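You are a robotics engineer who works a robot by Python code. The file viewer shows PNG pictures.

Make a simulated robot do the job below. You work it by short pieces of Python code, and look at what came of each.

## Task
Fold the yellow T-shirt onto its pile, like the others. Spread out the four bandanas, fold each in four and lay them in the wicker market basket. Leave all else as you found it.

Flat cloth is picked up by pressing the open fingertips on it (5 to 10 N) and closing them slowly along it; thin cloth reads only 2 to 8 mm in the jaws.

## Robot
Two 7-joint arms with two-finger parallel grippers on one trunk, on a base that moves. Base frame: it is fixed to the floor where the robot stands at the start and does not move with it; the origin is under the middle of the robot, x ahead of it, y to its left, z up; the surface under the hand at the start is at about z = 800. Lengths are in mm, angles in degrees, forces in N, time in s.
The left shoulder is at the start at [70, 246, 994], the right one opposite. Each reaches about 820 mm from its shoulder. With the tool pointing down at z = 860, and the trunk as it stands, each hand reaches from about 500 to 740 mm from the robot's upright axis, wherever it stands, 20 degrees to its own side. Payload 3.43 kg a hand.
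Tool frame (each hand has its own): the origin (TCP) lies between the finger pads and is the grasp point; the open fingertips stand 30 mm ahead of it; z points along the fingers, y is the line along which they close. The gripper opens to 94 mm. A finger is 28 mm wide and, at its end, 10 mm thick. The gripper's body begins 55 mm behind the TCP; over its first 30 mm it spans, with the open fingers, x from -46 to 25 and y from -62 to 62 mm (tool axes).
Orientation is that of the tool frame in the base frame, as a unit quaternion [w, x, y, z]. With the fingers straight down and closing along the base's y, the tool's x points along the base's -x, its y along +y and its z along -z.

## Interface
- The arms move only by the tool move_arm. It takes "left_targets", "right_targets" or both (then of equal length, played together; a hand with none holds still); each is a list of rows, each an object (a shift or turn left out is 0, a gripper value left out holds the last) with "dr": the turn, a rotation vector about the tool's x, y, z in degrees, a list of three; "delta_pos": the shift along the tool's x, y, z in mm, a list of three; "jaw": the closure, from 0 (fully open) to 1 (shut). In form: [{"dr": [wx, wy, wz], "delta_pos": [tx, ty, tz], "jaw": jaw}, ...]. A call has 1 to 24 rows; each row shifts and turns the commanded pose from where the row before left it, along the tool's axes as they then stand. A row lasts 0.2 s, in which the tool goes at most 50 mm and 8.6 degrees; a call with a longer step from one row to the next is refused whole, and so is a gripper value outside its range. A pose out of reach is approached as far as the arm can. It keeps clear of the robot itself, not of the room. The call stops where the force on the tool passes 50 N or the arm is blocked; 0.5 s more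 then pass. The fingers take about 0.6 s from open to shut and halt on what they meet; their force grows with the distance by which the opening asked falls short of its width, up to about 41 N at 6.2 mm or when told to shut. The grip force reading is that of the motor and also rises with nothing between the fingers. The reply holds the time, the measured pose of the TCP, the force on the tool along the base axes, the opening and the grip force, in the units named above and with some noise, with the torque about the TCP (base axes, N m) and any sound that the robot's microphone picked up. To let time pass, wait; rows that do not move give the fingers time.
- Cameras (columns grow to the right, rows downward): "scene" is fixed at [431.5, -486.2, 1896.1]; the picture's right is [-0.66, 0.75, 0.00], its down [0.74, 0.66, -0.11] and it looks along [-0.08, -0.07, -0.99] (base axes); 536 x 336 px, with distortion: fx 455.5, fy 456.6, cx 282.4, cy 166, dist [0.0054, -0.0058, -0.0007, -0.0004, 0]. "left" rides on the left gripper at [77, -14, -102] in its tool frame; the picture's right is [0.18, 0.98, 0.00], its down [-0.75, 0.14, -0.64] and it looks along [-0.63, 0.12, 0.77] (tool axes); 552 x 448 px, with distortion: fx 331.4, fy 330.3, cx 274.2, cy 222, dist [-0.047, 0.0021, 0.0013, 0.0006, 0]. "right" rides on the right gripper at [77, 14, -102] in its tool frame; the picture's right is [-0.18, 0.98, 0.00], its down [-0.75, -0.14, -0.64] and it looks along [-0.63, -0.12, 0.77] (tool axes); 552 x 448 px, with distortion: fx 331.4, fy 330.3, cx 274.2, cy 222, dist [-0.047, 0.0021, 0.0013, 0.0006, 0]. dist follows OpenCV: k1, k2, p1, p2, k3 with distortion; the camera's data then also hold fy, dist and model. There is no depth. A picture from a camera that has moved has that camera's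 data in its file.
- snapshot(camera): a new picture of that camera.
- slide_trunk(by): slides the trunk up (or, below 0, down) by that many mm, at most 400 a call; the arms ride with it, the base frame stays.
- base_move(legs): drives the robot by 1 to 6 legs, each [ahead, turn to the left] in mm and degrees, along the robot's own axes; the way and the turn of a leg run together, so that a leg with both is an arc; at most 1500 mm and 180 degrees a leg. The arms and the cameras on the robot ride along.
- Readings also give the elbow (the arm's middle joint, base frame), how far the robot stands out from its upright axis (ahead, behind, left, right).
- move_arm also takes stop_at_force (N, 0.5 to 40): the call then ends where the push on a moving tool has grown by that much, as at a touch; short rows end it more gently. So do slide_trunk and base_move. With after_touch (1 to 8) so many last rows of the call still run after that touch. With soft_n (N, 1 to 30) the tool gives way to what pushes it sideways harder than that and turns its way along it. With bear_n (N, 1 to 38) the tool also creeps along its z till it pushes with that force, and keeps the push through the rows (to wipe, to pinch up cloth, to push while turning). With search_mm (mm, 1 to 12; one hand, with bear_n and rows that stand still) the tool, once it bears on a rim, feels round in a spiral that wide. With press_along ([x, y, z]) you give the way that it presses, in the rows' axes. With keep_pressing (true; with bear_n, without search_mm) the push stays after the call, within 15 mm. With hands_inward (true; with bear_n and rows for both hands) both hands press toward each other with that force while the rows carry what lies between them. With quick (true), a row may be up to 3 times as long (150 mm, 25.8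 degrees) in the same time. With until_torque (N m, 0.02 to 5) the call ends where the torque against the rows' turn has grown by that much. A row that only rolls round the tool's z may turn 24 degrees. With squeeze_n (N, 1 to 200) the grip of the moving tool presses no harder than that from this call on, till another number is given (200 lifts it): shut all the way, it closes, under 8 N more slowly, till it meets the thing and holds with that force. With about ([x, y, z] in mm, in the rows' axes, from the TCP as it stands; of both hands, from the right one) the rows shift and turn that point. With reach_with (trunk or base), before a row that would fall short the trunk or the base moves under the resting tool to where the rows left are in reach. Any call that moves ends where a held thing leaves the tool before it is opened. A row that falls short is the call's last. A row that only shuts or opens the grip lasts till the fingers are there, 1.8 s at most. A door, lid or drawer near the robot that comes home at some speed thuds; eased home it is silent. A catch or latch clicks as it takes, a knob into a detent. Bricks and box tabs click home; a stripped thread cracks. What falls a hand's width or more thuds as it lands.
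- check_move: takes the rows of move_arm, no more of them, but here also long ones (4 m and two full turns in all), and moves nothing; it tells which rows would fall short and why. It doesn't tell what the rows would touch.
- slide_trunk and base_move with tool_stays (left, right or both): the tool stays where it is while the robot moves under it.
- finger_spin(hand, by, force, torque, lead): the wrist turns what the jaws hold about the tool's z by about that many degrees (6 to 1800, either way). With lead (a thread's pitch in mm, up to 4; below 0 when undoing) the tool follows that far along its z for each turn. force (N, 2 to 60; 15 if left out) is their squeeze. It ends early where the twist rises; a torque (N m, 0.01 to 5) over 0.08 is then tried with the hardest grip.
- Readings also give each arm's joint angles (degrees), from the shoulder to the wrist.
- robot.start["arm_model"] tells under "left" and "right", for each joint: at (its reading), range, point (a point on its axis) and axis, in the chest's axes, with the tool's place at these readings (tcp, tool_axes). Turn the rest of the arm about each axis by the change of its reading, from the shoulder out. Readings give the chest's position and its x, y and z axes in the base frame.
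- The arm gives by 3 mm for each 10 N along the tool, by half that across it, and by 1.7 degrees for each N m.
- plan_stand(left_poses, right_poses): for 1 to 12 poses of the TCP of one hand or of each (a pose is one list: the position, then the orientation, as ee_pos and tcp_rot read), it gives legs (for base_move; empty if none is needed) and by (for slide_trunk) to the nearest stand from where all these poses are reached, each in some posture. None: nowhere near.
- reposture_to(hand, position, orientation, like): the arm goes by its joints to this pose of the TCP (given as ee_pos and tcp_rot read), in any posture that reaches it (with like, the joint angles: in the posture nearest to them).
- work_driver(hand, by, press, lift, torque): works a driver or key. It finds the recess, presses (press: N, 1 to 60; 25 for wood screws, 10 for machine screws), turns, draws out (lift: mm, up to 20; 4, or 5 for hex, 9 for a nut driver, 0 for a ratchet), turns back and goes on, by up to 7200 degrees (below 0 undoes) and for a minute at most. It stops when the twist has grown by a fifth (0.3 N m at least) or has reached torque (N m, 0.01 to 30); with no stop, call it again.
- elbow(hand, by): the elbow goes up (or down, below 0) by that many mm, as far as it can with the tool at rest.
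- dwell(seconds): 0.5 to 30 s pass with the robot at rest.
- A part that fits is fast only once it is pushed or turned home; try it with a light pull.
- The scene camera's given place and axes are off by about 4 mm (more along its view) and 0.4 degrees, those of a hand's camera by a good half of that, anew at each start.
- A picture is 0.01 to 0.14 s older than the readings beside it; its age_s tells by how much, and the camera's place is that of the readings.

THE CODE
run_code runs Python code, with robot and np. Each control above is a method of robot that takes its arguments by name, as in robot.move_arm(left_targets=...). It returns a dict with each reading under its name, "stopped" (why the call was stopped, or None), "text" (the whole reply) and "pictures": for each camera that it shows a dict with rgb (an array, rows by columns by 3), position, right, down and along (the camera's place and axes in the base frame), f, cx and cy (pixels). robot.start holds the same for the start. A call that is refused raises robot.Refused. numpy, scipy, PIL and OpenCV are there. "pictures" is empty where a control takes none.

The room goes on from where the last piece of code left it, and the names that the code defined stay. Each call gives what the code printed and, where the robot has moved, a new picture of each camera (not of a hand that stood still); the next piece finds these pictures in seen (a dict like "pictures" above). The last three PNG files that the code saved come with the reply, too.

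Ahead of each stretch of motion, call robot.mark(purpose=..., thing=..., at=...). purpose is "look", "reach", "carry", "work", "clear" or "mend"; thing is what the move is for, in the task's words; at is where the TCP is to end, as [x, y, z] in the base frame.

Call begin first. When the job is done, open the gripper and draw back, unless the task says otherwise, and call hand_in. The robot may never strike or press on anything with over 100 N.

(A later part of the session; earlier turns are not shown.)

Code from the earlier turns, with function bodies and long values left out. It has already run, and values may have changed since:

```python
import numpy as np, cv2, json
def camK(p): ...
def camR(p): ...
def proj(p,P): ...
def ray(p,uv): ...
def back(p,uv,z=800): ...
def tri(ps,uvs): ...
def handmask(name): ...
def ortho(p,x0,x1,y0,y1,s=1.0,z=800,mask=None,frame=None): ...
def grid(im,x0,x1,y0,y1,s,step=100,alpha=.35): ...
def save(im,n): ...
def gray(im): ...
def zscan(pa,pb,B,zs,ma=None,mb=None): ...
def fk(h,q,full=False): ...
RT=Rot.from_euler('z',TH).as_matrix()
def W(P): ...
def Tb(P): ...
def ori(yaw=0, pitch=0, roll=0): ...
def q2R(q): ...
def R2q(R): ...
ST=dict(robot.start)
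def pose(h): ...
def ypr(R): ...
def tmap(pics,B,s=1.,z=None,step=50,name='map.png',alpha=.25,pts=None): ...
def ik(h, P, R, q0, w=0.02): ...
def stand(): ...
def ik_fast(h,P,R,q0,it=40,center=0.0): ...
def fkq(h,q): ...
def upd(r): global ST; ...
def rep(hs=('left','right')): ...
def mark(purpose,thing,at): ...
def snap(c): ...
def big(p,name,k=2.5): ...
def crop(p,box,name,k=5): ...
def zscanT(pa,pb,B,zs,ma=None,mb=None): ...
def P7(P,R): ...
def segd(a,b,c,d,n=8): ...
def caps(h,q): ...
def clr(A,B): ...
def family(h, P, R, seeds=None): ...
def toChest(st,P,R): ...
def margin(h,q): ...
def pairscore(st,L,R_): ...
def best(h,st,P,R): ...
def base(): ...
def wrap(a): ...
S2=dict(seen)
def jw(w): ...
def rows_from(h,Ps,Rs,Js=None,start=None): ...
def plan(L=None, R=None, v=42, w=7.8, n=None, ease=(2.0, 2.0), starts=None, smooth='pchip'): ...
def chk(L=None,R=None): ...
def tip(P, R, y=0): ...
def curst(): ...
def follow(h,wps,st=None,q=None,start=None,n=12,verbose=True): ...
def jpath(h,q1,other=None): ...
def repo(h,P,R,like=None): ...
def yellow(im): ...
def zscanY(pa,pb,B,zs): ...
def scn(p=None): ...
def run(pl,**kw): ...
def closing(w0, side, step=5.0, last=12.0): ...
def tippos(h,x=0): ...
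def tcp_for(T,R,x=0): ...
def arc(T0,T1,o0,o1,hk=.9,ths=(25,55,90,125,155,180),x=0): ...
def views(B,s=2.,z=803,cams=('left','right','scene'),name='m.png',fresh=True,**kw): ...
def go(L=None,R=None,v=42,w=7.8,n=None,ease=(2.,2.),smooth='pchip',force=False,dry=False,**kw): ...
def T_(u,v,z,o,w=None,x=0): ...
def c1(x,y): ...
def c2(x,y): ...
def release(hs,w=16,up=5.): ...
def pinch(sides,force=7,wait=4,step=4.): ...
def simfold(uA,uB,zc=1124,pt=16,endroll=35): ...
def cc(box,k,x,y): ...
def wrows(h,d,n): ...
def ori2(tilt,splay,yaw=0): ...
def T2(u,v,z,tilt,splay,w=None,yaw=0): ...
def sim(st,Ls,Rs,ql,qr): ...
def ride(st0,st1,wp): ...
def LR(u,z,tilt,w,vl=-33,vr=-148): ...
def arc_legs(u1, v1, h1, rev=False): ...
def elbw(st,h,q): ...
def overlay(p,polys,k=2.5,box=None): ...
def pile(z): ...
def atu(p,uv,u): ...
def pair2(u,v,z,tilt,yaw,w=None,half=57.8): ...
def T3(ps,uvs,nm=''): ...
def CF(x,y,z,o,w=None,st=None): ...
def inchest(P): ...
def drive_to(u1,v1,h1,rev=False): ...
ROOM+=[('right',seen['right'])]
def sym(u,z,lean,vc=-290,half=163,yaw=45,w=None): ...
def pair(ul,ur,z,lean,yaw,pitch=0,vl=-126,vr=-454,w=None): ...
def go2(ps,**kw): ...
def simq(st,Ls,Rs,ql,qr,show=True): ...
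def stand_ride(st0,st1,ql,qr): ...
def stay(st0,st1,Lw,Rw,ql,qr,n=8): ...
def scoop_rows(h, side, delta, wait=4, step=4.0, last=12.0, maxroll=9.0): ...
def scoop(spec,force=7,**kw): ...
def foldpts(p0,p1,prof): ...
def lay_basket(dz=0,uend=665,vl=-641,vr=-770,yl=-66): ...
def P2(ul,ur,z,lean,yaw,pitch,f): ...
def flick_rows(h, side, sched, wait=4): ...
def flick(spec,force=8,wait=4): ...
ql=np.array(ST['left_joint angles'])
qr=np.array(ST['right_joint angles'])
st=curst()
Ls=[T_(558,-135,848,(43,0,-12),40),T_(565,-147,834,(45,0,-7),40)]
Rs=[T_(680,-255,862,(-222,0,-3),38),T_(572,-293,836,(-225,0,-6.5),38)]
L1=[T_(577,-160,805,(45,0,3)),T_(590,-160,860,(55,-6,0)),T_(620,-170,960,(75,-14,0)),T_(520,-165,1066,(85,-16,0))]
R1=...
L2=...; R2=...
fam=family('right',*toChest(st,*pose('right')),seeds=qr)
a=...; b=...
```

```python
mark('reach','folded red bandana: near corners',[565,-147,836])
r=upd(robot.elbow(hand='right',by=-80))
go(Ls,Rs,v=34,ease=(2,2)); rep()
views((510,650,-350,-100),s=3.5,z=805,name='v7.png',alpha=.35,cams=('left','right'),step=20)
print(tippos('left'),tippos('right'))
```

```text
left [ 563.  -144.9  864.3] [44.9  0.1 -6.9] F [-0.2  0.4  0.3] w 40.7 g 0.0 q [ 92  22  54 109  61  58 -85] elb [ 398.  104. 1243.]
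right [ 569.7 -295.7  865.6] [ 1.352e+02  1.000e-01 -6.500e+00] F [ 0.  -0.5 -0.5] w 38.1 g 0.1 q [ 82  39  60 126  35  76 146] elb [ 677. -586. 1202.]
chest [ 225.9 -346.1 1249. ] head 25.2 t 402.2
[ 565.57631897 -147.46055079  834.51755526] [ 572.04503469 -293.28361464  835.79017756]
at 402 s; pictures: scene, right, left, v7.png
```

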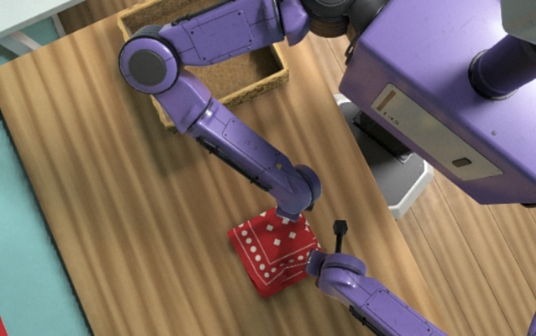

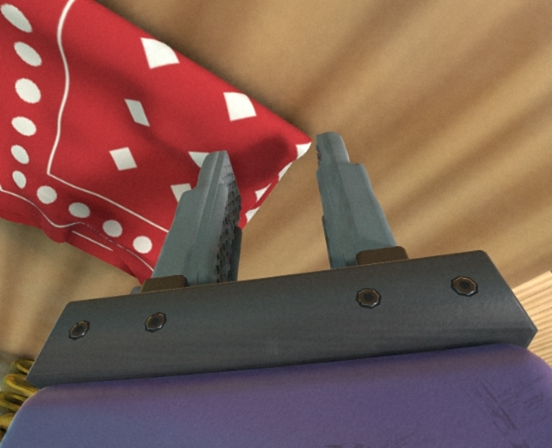

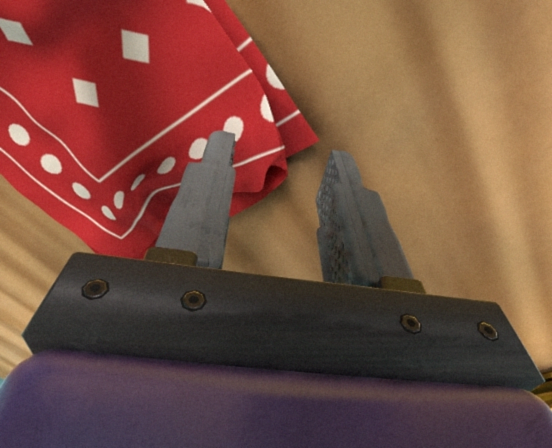

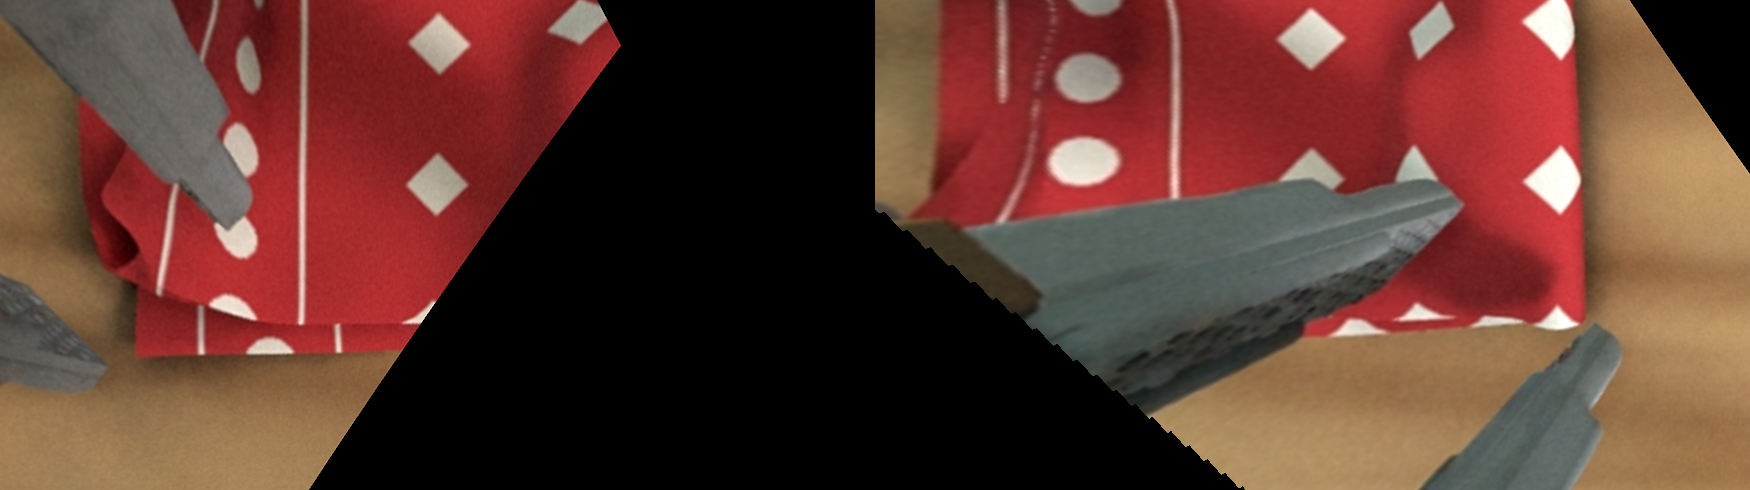

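```python
go([T_(565.5,-146.5,808,(45,0,-7),40)],[T_(568.5,-291.7,808,(-225,0,-6.5),38)],v=14,ease=(0,1))
sl=[(36,.5),(32,0),(28,-3),(24,-6),(20,-8),(16,-8),(12,-8),(5,-8)]
sr=[(34,.5),(30,1),(26,1.5),(22,1.5),(18,1.5),(14,1.5),(5,1.5)]
r=flick({'left':(-1,sl),'right':(-1,sr)}); rep(); tl,tr=tippos('left'),tippos('right'); print(tl,tr)
go([T_(tl[0]+8,tl[1]+1,840,(50,-5,-3))],[T_(tr[0]+8,tr[1]-1,840,(-230,5,-6))],v=18,ease=(1,1)); rep()
crop(snap('right'),(130,40,410,240),'a.png',k=4); crop(snap('left'),(130,40,410,240),'b.png',k=4)
```

```text
['left_mean force: [-0.91, 2.95, 9.09]', 'right_mean force: [-2.91, -1.88, 7.29]']
left [ 578.3 -160.2  834.2] [45.1  0.3  0.8] F [-1.2  2.5  7.7] w 3.7 g 7.8 q [ 88  12  54  96  66  65 -90] elb [ 429.   62. 1222.]
right [ 577.2 -281.9  832.5] [134.9  -0.3  -8.1] F [-1.6 -3.3  7.6] w 5.2 g 9.9 q [ 78  36  59 119  32  73 147] elb [ 676. -570. 1182.]
chest [ 224.1 -346.7 1248.8] head 25.2 t 406.5
[ 578.11506834 -159.7706333   804.20299744] [ 580.31654342 -279.07992537  802.8008492 ]
left [ 587.4 -155.2  867. ] [49.9 -5.2 -2.6] F [ 0.1  0.  -1.1] w 3.7 g 7.4 q [ 90  18  58  99  72  64 -93] elb [ 412.   87. 1232.]
right [ 588.9 -283.9  867.2] [129.8   5.3  -5.9] F [-0.4 -0.7 -0.6] w 4.8 g 9.0 q [ 80  42  64 122  41  71 145] elb [ 674. -601. 1197.]
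chest [ 226.1 -346.3 1248.7] head 25.2 t 407.7
at 408 s; pictures: scene, right, left, a.png, b.png
```

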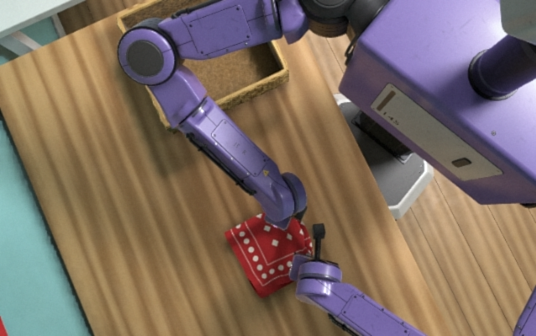

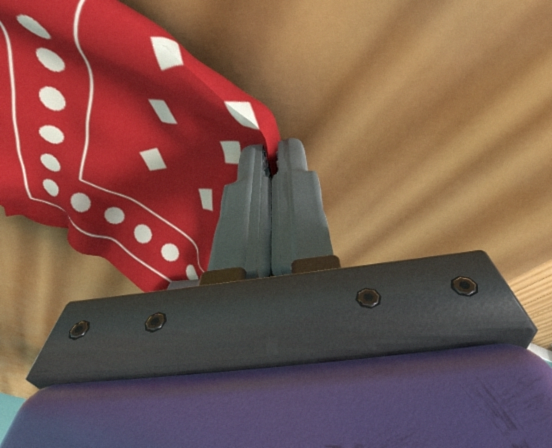

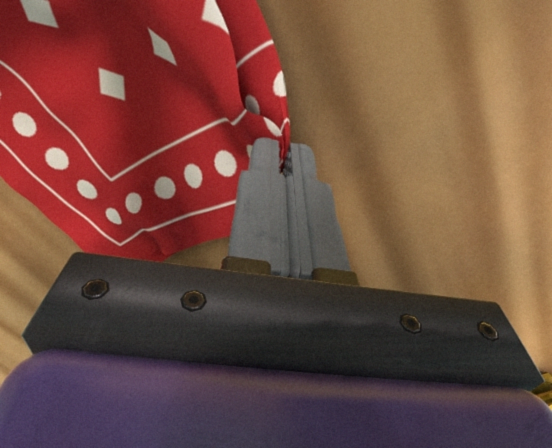

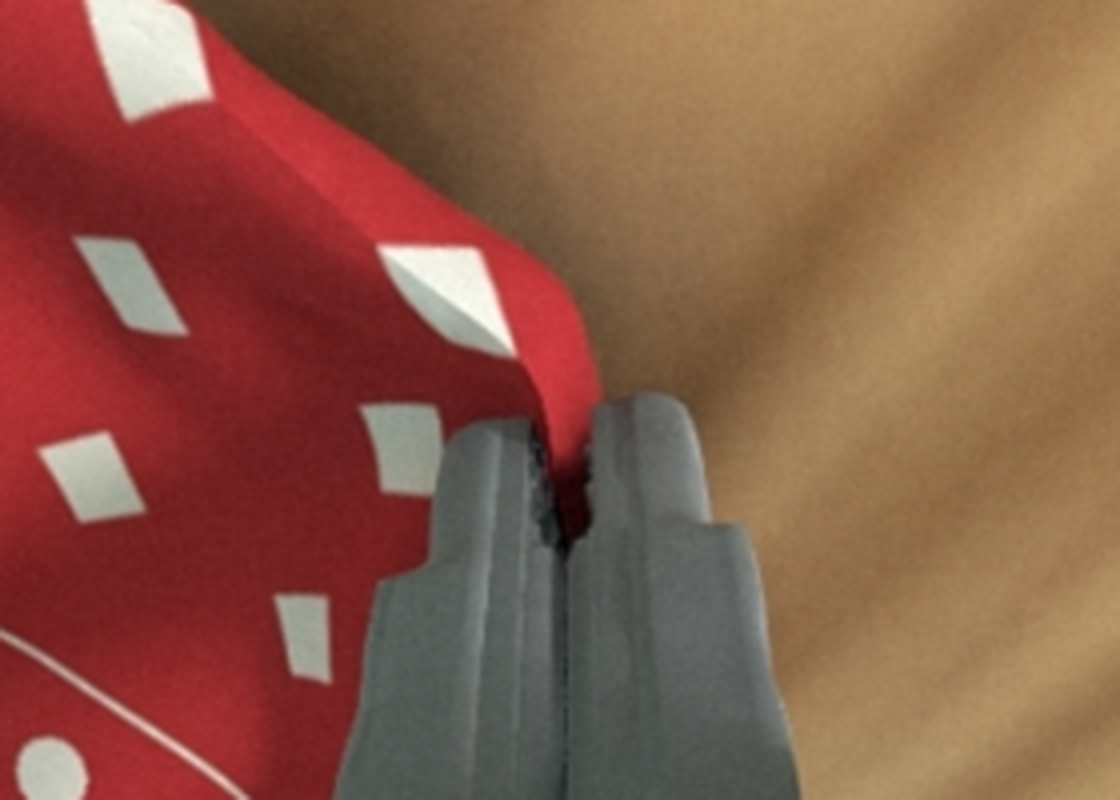

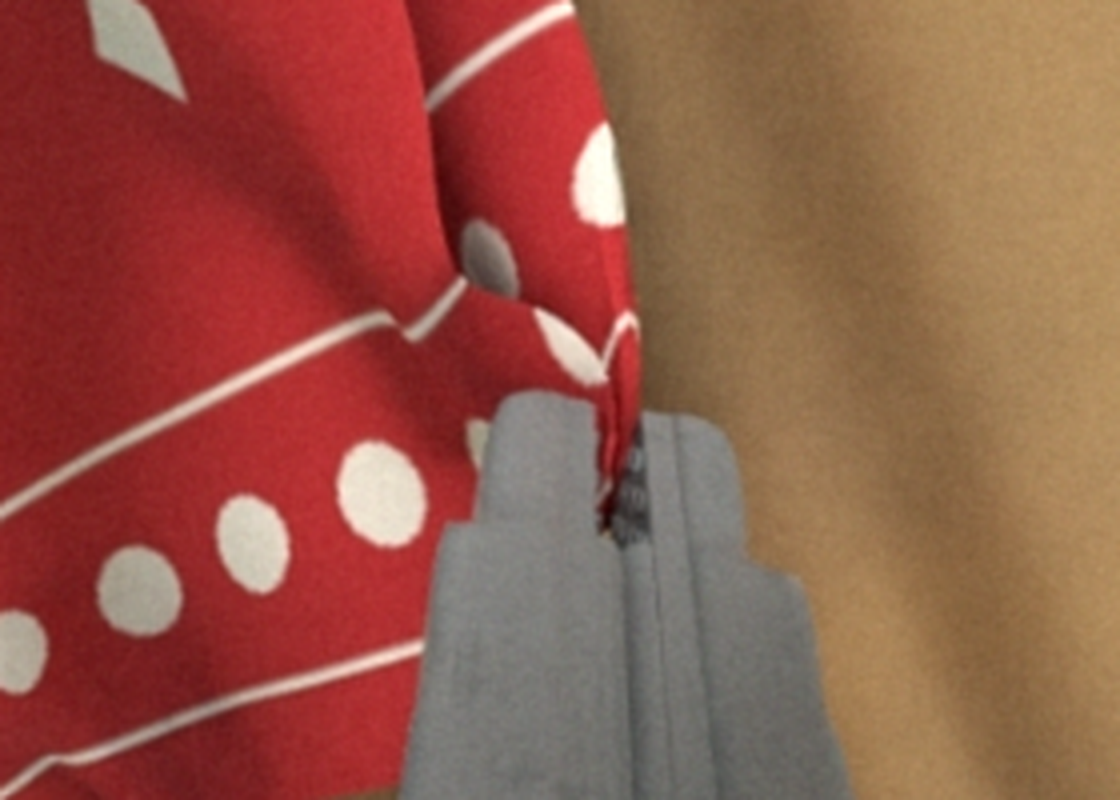

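```python
mark('carry','folded red bandana to the wicker basket',[668,-645,860])
L1=[T_(630,-168,950,(72,-14,0)),T_(570,-185,1066,(88,-18,0))]
R1=[T_(634,-290,950,(-252,14,0)),T_(600,-303,1066,(-256,18,0))]
simq(curst(),L1,R1,np.array(ST['left_joint angles']),np.array(ST['right_joint angles']))
go(L1,R1,v=34,ease=(1,2))
A=(snap('left'),snap('right'))
r=upd(robot.base_move(legs=[[0,-60]])); rep(); print(tippos('left'),tippos('right'))
crop(snap('right'),(150,0,400,240),'a.png',k=4); crop(snap('left'),(150,0,400,240),'b.png',k=4)
```

```text
[ 632. -161.  979.] [ 96  20  70  94  87  77 -88] 0 | [ 636. -297.  979.] [ 88  57  76 127  62  76 145] 0 clr 35
[ 570. -176. 1095.] [107  33  78 114  90  80 -64] 0 | [ 602. -312. 1095.] [ 99  65  86 138  73  86 149] 0 clr 54
left [ 547.4 -557.2 1093.7] [ 27.9 -18.   -0.2] F [ 0.1  0.2 -0.2] w 3.7 g 7.2 q [107  33  78 114  91  80 -64] elb [ 704. -214. 1317.]
right [ 445.9 -653.8 1094.1] [44.  17.9  0.2] F [-0.7  1.7 -1.3] w 4.8 g 7.5 q [100  65  85 138  74  85 149] elb [ 122. -877. 1273.]
chest [ 226.6 -345.8 1248.7] head -34.5 t 413.6
[ 539.26768633 -561.62186228 1065.16351265] [ 452.52548602 -647.26003013 1065.55972091]
at 414 s; pictures: scene, right, left, a.png, b.png
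```

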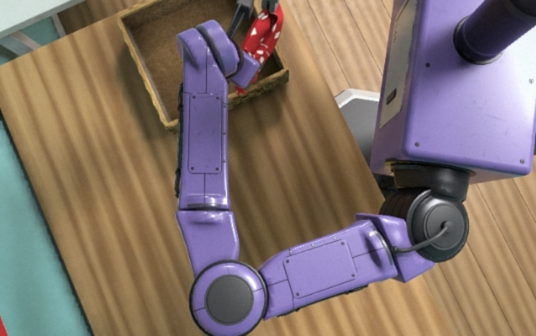

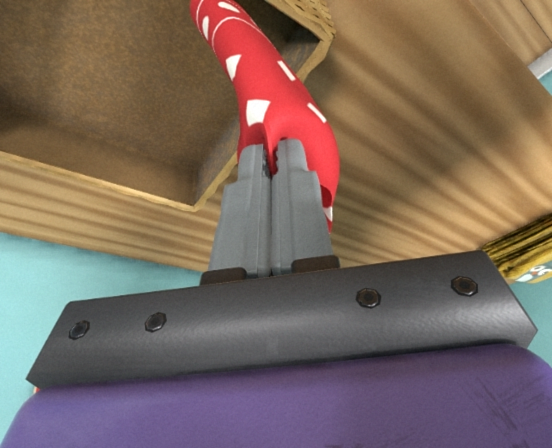

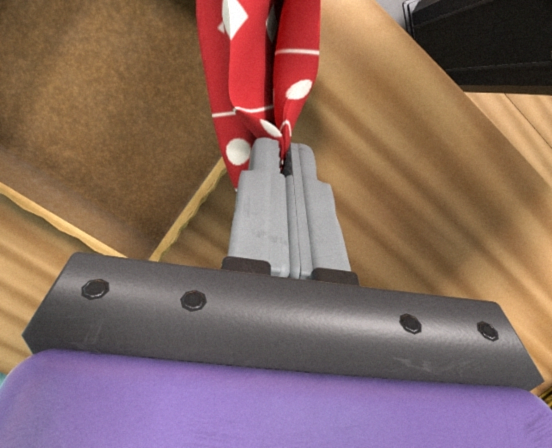

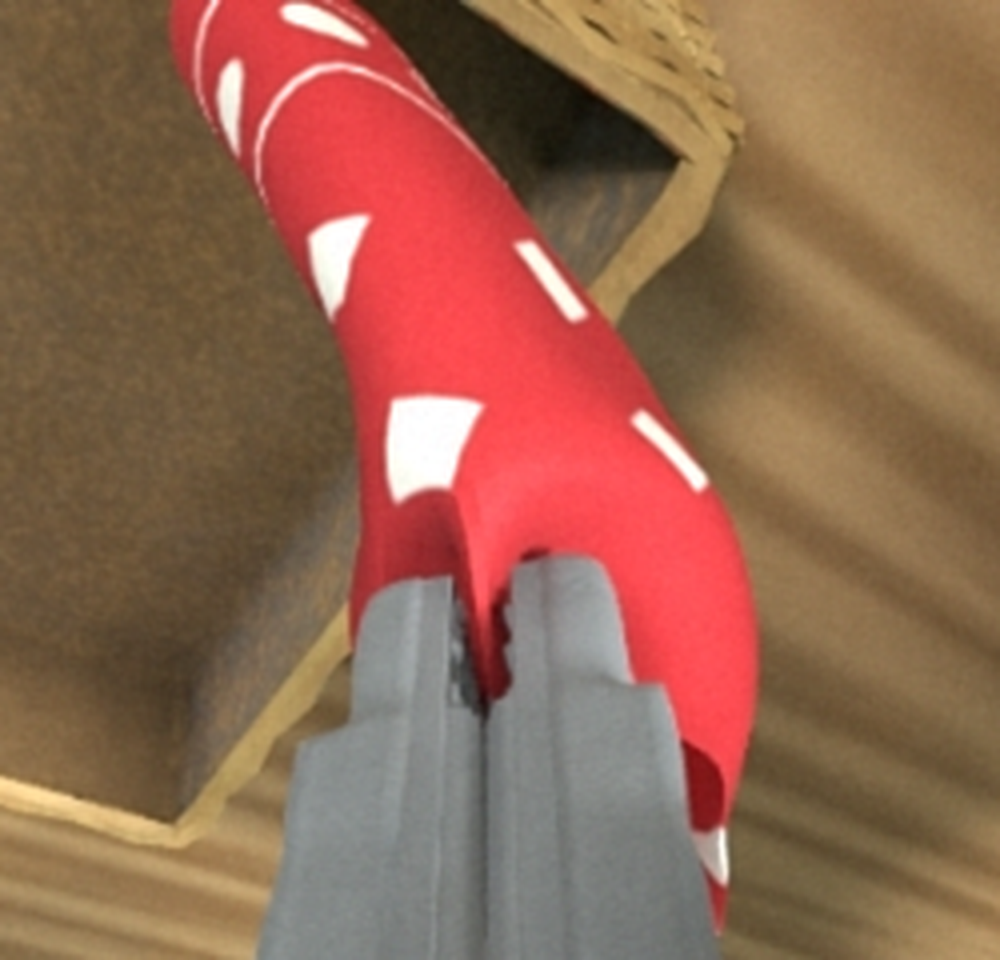

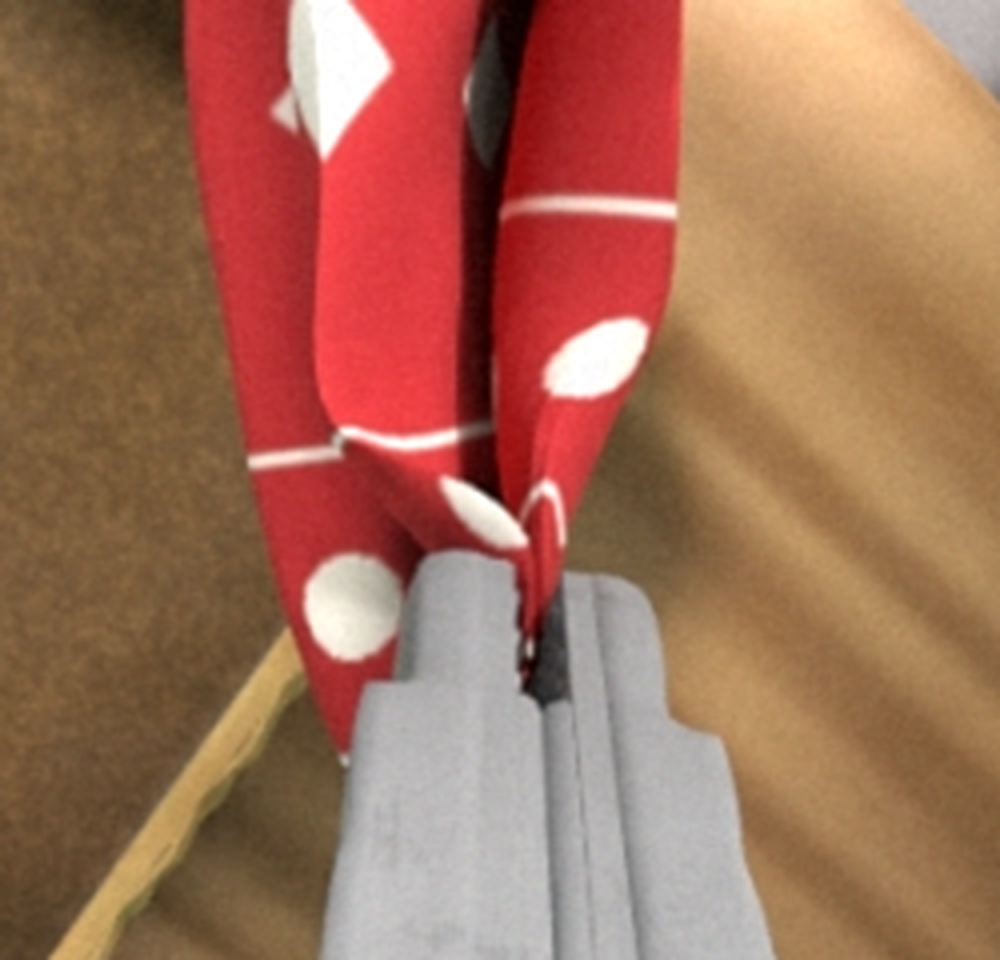

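```python
def basket_path(dz=0,uend=668,vl=-645,vr=-766):
    pts=[(415,1048,0),(440,985,0),(492,948,0),(555,898,.3),(605,858,.8),(uend-12,833,1),(uend,828,1)]
    ol=[(72,-18,0),(82,-18,0),(90,-16,0),(98,-14,0),(106,-11,2),(114,-7,3),(116,-6,3)]
    orr=[(-282,18,0),(-278,18,0),(-280,16,0),(-285,14,0),(-290,11,-2),(-296,7,-3),(-298,6,-3)]
    return [T_(u,vl,z+k*dz,o) for (u,z,k),o in zip(pts,ol)],[T_(u,vr,z+k*dz,o) for (u,z,k),o in zip(pts,orr)]
Ls,Rs=basket_path()
simq(curst(),Ls,Rs,np.array(ST['left_joint angles']),np.array(ST['right_joint angles']))
go(Ls,Rs,v=28,ease=(2,3)); rep()
views((440,770,-860,-550),s=1.8,z=812,name='v8.png',alpha=.3)
```

```text
[ 418. -636. 1077.] [107   7  80 112  73  72  13] 0 | [ 413. -775. 1077.] [102  77  79 123  79  98  82] 0 clr 53
[ 441. -636. 1014.] [102   7  73 112  63  68  26] 0 | [ 439. -775. 1014.] [ 95  70  76 117  78  89  81] 0 clr 55
[ 492. -637.  977.] [ 99   9  68 108  62  67  28] 0 | [ 491. -774.  977.] [ 90  58  75 107  78  83  86] 0 clr 47
[ 554. -638.  927.] [ 94  12  64 100  61  64  28] 0 | [ 553. -773.  927.] [84 44 76 92 77 77 92] 0 clr 41
[ 604. -639.  887.] [88 13 63 89 66 62 24] 0 | [ 602. -771.  887.] [80 34 76 79 74 72 99] 0 clr 35
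[ 656. -641.  863.] [84 11 64 76 72 64 17] 0 | [ 653. -769.  863.] [ 77  21  75  63  72  72 104] 0 clr 28
[ 668. -641.  858.] [83 11 64 72 73 65 16] 0 | [ 665. -768.  858.] [ 77  18  75  58  72  72 104] 0 clr 27
left [ 667.4 -641.8  858.4] [116.   -5.9   3.2] F [-1.2 -0.3  0.5] w 3.7 g 7.6 q [83 11 64 72 74 65 15] elb [ 674. -322. 1203.]
right [ 664.3 -767.8  858.1] [61.9  6.  -3.2] F [-1.6  0.6  0.3] w 5.2 g 8.6 q [ 77  18  74  58  73  72 105] elb [ 337. -795. 1178.]
chest [ 225.5 -346.3 1249.4] head -34.5 t 419.0
at 419 s; pictures: scene, right, left, v8.png
```

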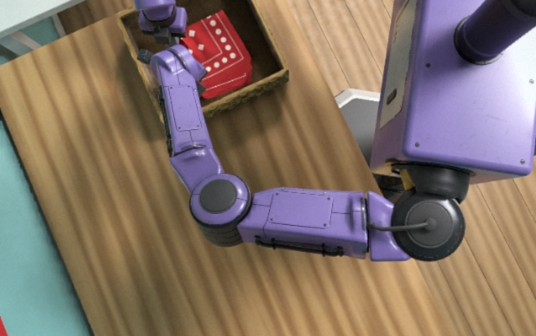

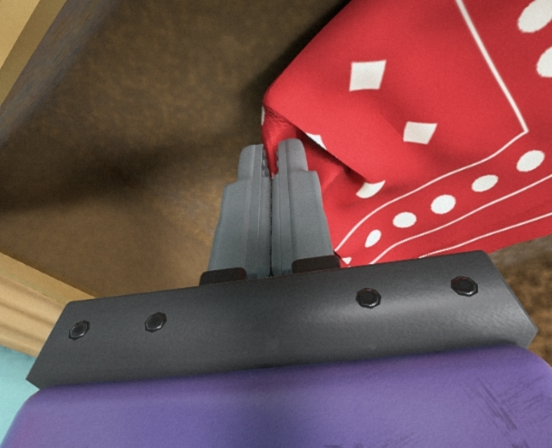

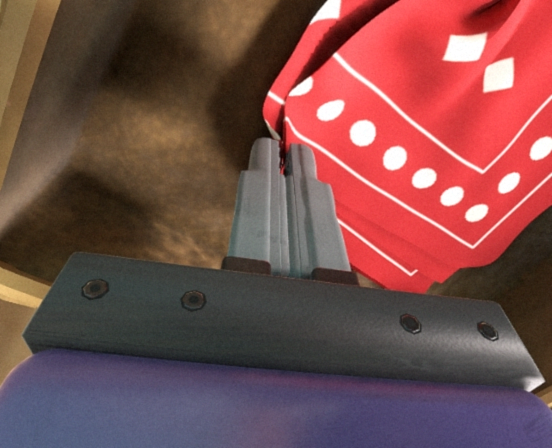

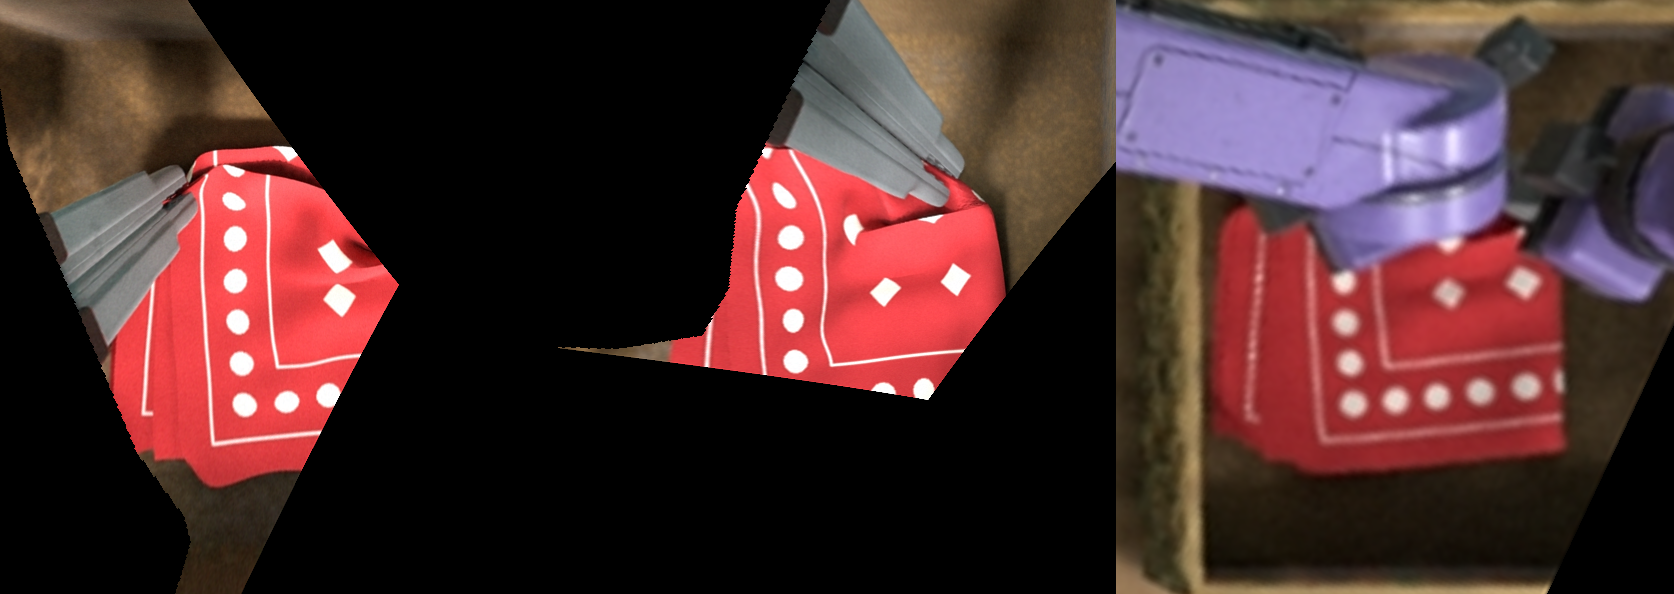

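```python
mark('clear','red bandana',[660,-630,930])
release(['left','right'],w=18,up=2)
go([T_(680,-640,840,(116,-6,3),24),T_(668,-625,905,(100,-4,0),24)],[T_(680,-770,840,(-296,6,-3),24),T_(640,-775,915,(-275,4,0),24)],v=20,ease=(1,2)); rep()
views((440,770,-860,-550),s=1.8,z=814,name='v9.png',alpha=.3)
```

```text
left [ 667.2 -622.5  935.1] [100.   -4.   -0.3] F [ 0.1 -0.1 -0.6] w 23.7 g 0.1 q [95 15 63 84 76 73  1] elb [ 688. -303. 1260.]
right [ 640.5 -776.7  945.1] [85.3  3.9  0.1] F [-0.9  0.1 -1.1] w 24.1 g 0.0 q [89 24 72 70 75 84 80] elb [ 320. -820. 1235.]
chest [ 226.1 -346.3 1249.4] head -34.5 t 421.7
at 422 s; pictures: scene, right, left, v9.png
```

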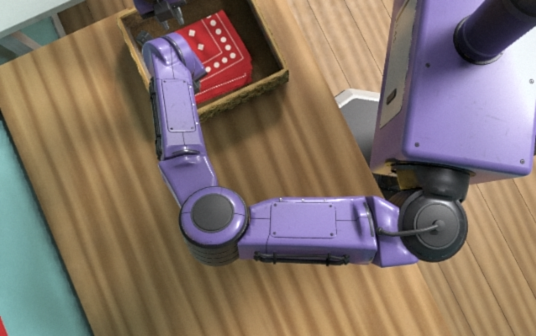

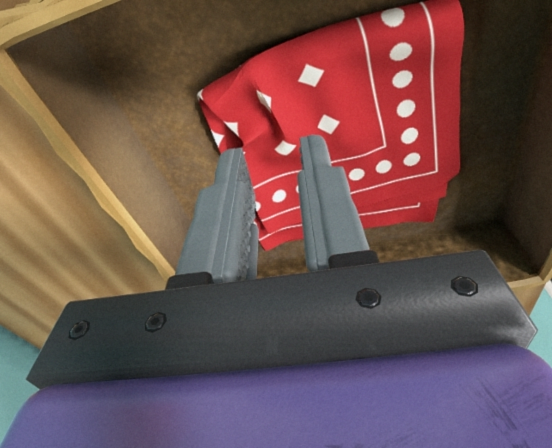

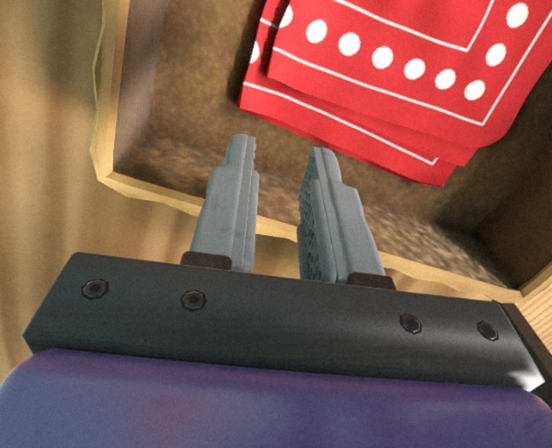

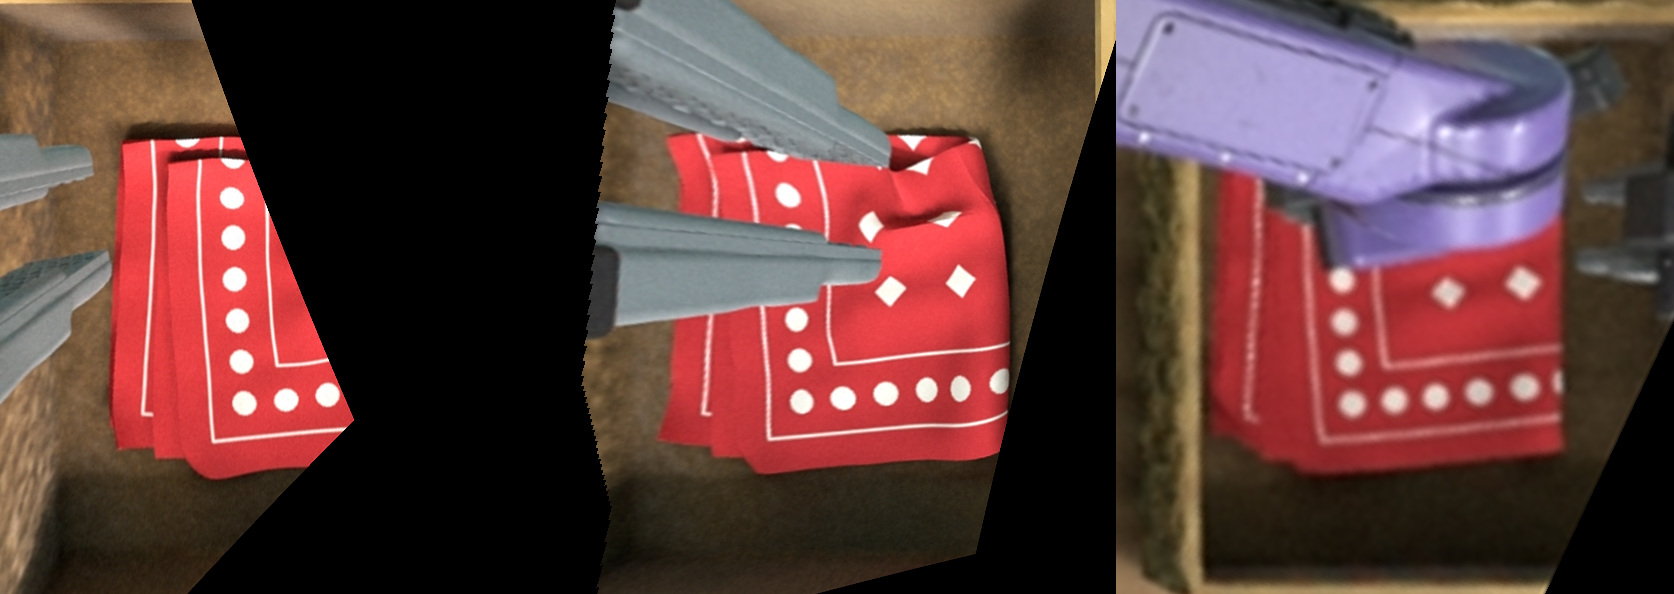

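```python
Ls=[T_(668,-621,860,(92,0,0),10),T_(668,-621,820,(90,0,0),10)]
Rs=[T_(570,-715,900,(-270,0,0),44),T_(546,-678,824,(-270,0,0),44)]
a,b,_,_=simq(curst(),Ls,Rs,np.array(ST['left_joint angles']),np.array(ST['right_joint angles']))
simq(curst(),[T_(668,-621,810,(90,0,0))],[T_(546,-652,812,(-270,0,0))],a,b)
for ro in (6,10):
    Ls2=[T_(668,-621,860,(92,0,ro),10),T_(668,-621,820,(90,0,ro),10)]
    a,b,_,_=simq(curst(),Ls2,Rs,np.array(ST['left_joint angles']),np.array(ST['right_joint angles']))
    simq(curst(),[T_(668,-621,810,(90,0,ro))],[T_(546,-652,812,(-270,0,0))],a,b)
```

```text
[ 668. -621.  890.] [ 90  11  61  76  77  73 -11] 0 | [ 570. -715.  930.] [91 32 68 96 66 81 97] 0 clr 16
[ 668. -621.  850.] [ 85   9  60  71  77  70 -13] 0 | [ 546. -678.  854.] [ 83  29  65  97  59  74 107] 0 clr 7
[ 668. -621.  840.] [ 84   8  60  69  77  69 -13] 0 | [ 546. -652.  842.] [ 81  26  65  96  57  73 111] 0 clr -9
[ 671. -621.  890.] [ 88  12  63  72  83  74 -18] 0 | [ 570. -715.  930.] [91 32 68 96 66 81 97] 0 clr 28
[ 671. -621.  850.] [ 83   9  62  66  82  72 -21] 0 | [ 546. -678.  854.] [ 83  29  65  97  59  74 107] 0 clr 15
[ 671. -621.  840.] [ 81   9  62  65  82  71 -22] 0 | [ 546. -652.  842.] [ 81  26  65  96  57  73 111] 0 clr 0
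[ 673. -621.  890.] [ 86  12  65  69  86  76 -24] 0 | [ 570. -715.  930.] [91 32 68 96 66 81 97] 0 clr 34
[ 673. -621.  850.] [ 81  10  64  63  86  74 -27] 0 | [ 546. -678.  854.] [ 83  29  65  97  59  74 107] 0 clr 20
[ 673. -621.  840.] [ 80   9  64  61  86  73 -28] 0 | [ 546. -652.  842.] [ 81  26  65  96  57  73 111] 0 clr 7
at 422 s; pictures: none, as the robot has not moved
```

```python
Ls=[T_(668,-622,860,(104,0,5),6),T_(668,-622,819,(106,0,7),0)]
Rs=[T_(565,-715,900,(-270,0,-3),8),T_(542,-678,821,(-270,0,-5),0)]
a,b,_,_=simq(curst(),Ls,Rs,np.array(ST['left_joint angles']),np.array(ST['right_joint angles']))
a,b,w_,c_=simq(curst(),[T_(668,-622,810,(106,0,7))],[T_(542,-652,812,(-270,0,-5))],a,b); assert c_>15
mark('work','red bandana: even the halves',[540,-652,842])
go(Ls,Rs,v=28,ease=(1,2))
r=run({'left':[{}]*4+[{}]*6,'right':[{}]*4+wrows('right',[0,26,0],5)+[{}]},bear_n=3.5); rep(); print(tippos('left'),tippos('right'))
views((440,770,-860,-550),s=1.8,z=812,name='v1.png',alpha=.3)
```

```text
[ 671. -621.  890.] [88 13 64 74 81 73 -4] 0 | [ 563. -715.  930.] [ 91  35  68 100  63  78 100] 0 clr 34
[ 672. -621.  849.] [82 11 64 68 82 70 -5] 0 | [ 539. -678.  851.] [ 82  33  65 102  53  69 112] 0 clr 20
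[ 672. -621.  840.] [81 11 64 66 81 69 -5] 0 | [ 539. -652.  842.] [ 80  29  64 102  51  69 116] 0 clr 9
Traceback (most recent call last):
  File "code180", line 4, in <module>
    a,b,w_,c_=simq(curst(),[T_(668,-622,810,(106,0,7))],[T_(542,-652,812,(-270,0,-5))],a,b); assert c_>15
                                                                                                    ^^^^^
AssertionError
at 422 s; pictures: none, as the robot has not moved
```

```python
mark('work','red bandana: even the halves',[540,-652,842])
go(Ls,Rs,v=28,ease=(1,2))
r=run({'left':[{}]*4+[{}]*6,'right':[{}]*4+wrows('right',[0,26,0],5)+[{}]},bear_n=3.5); rep(); print(tippos('left'),tippos('right'))
views((440,770,-860,-550),s=1.8,z=812,name='v1.png',alpha=.3)
```

```text
left [ 670.4 -621.6  839.4] [106.   -0.    6.9] F [0.9 0.9 5.2] w 0.0 g 31.8 q [81 10 64 66 81 69 -5] elb [ 671. -322. 1189.]
right [ 540.3 -652.   841.8] [89.7 -0.1 -4.7] F [-1.2 -1.5  2.4] w 0.0 g 32.0 q [ 79  29  66 101  50  71 116] elb [ 290. -833. 1188.]
chest [ 225.4 -345.9 1248.6] head -34.5 t 426.5
[ 666.96982286 -622.60971956  809.61748913] [ 542.7980866  -652.04894755  811.90250566]
at 426 s; pictures: scene, right, left, v1.png
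```

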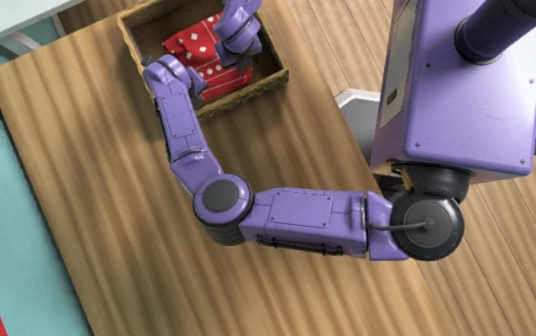

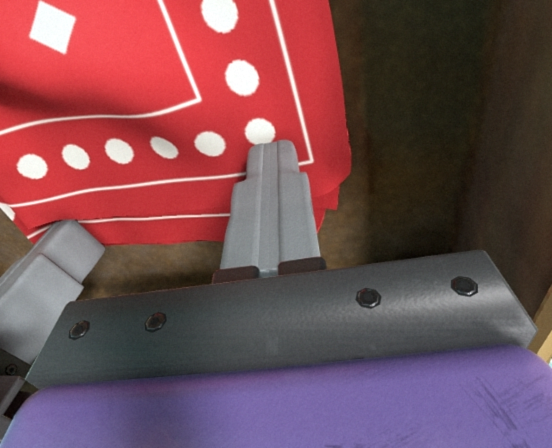

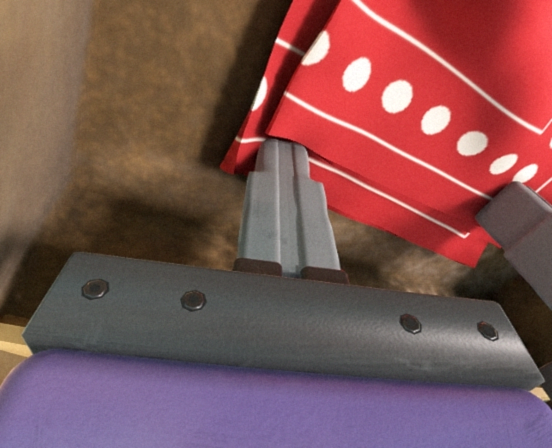

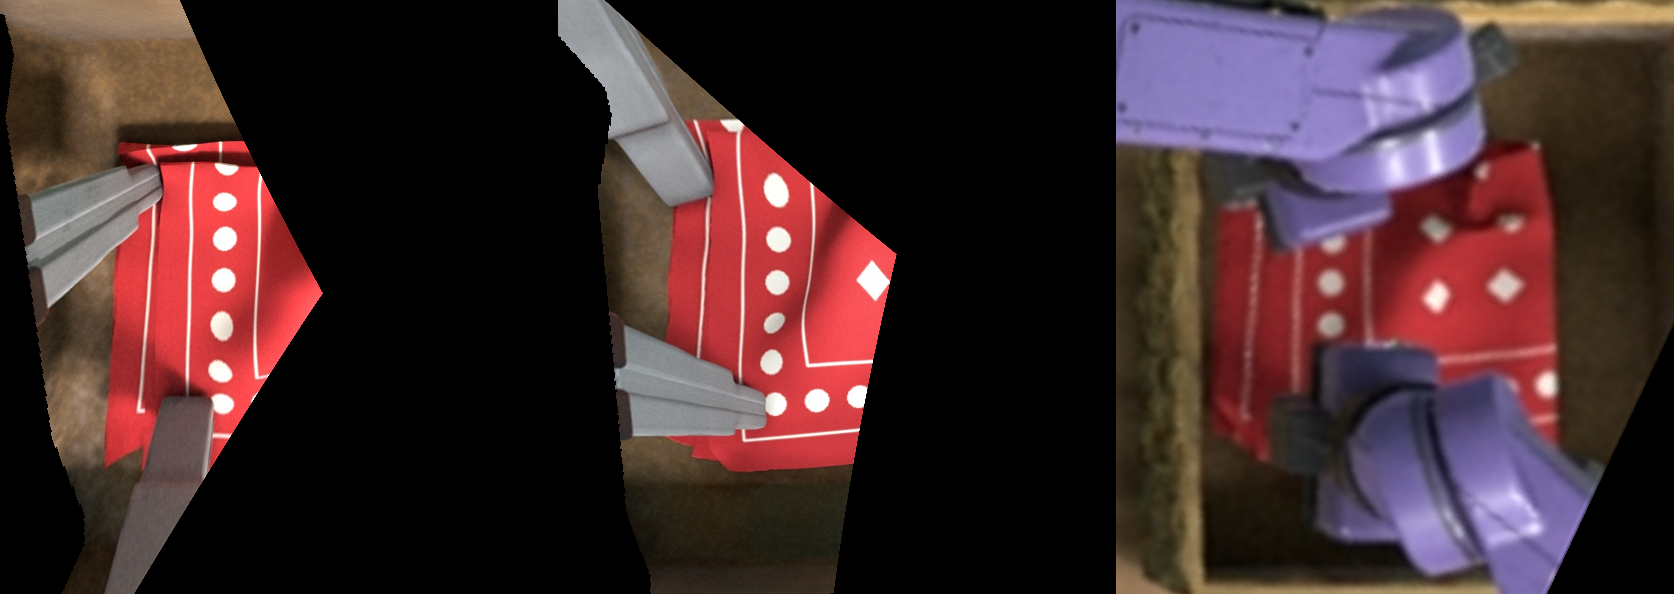

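```python
r=run({'left':[{}]*3,'right':wrows('right',[0,10,0],2)+[{}]},bear_n=3.)
mark('clear','red bandana',[450,-560,1040])
Ls=[T_(668,-621,850,(106,0,6)),T_(640,-590,950,(90,0,0),30),T_(560,-470,1040,(30,10,0),40)]
Rs=[T_(541,-645,850,(-270,0,-5)),T_(510,-700,950,(-250,0,0),30),T_(400,-800,1040,(-170,0,0),40)]
simq(curst(),Ls,Rs,np.array(ST['left_joint angles']),np.array(ST['right_joint angles']))
go(Ls[:2],Rs[:2],ease=(2,1)); rep()
views((440,770,-860,-550),s=1.8,z=812,name='v2.png',alpha=.3)
print(len(ROOM),[ (np.round(Tb(p['position'])),np.round(RT.T@np.array(p['along']),2)) if isinstance(p,dict) else type(p) for p in ROOM])
```

```text
[ 671. -620.  880.] [86 13 64 72 81 72 -3] 0 | [ 538. -645.  880.] [ 84  31  67 107  52  74 116] 0 clr 7
[ 640. -590.  980.] [102  19  63  94  78  79  -8] 0 | [ 510. -700.  980.] [100  42  66 114  65  85  82] 0 clr 47
[ 555. -473. 1070.] [124  28  63 129  79  88 -50] 0 | [ 400. -800. 1070.] [127  72  52 127  67  99 -24] 0 clr 196
left [ 640.7 -589.2  979.2] [90.3 -0.2  0.1] F [-0.4  0.4  0.1] w 30.0 g 0.1 q [102  20  64  95  78  79  -7] elb [ 693. -281. 1294.]
right [ 509.7 -700.5  978.8] [110.1   0.4  -0.2] F [-0.1  0.6 -0.7] w 29.6 g 0.0 q [100  42  66 114  66  84  82] elb [ 236. -864. 1277.]
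chest [ 226.3 -346.4 1248.5] head -34.5 t 429.2
3 [<class 'tuple'>, <class 'tuple'>, <class 'tuple'>]
at 429 s; pictures: scene, right, left, v2.png
```

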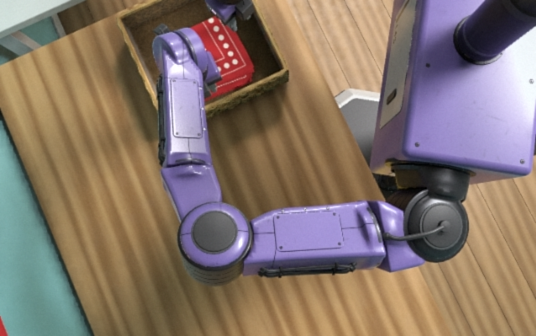

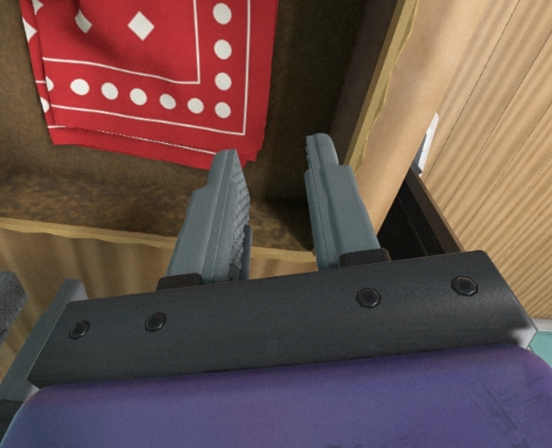

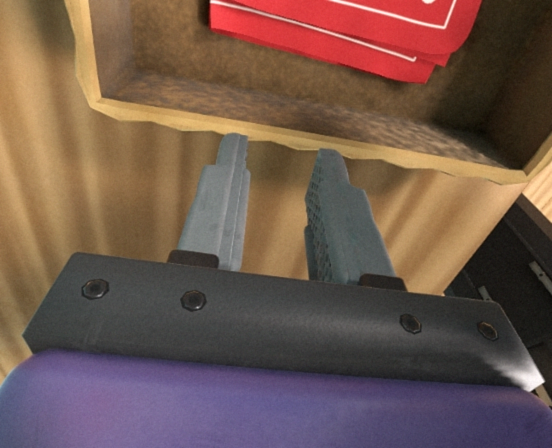

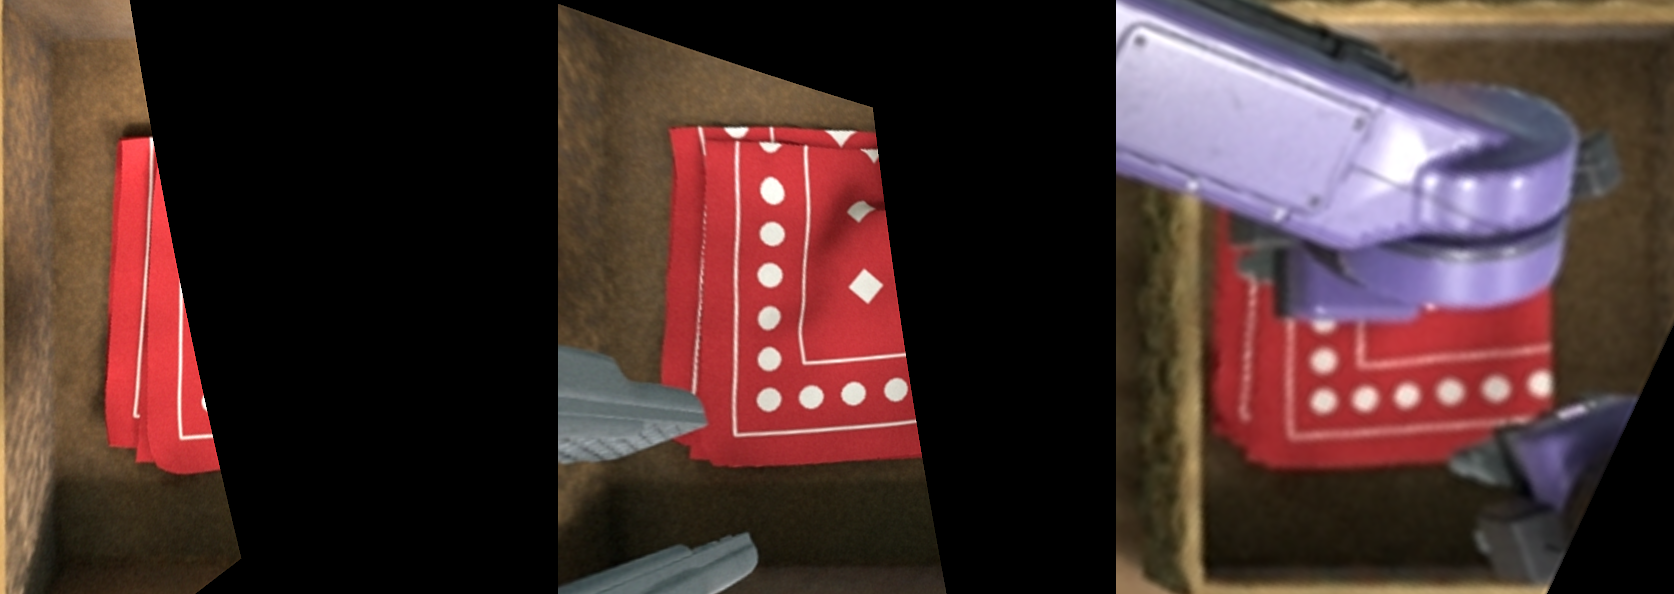

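```python
def info(p): return np.round(Tb(p['position'])),np.round(RT.T@np.array(p['along']),2)
ims=[]
for t in ROOM:
    for x in t:
        if isinstance(x,dict) and 'rgb' in x: print(info(x)); ims.append(x['rgb'])
        else: print(x if not isinstance(x,dict) else list(x))
print(info(S2['right'])); ims.append(S2['right']['rgb'])
ims=[i for i in ims if i.shape==ims[0].shape]
while len(ims)%2: ims.append(np.zeros_like(ims[0]))
save(np.vstack([np.hstack(ims[i:i+2]) for i in range(0,len(ims),2)]),'a.png')
```

```text
left
(array([  96., -824., 1411.]), array([ 0.33, -0.55, -0.77]))
right
(array([-161., -811., 1412.]), array([-0.38, -0.51, -0.77]))
right
(array([ 549., -589., 1413.]), array([ 0.52, -0.37, -0.77]))
(array([ 345., -603., 1235.]), array([ 0.63, -0.14, -0.77]))
at 429 s; pictures: a.png
```

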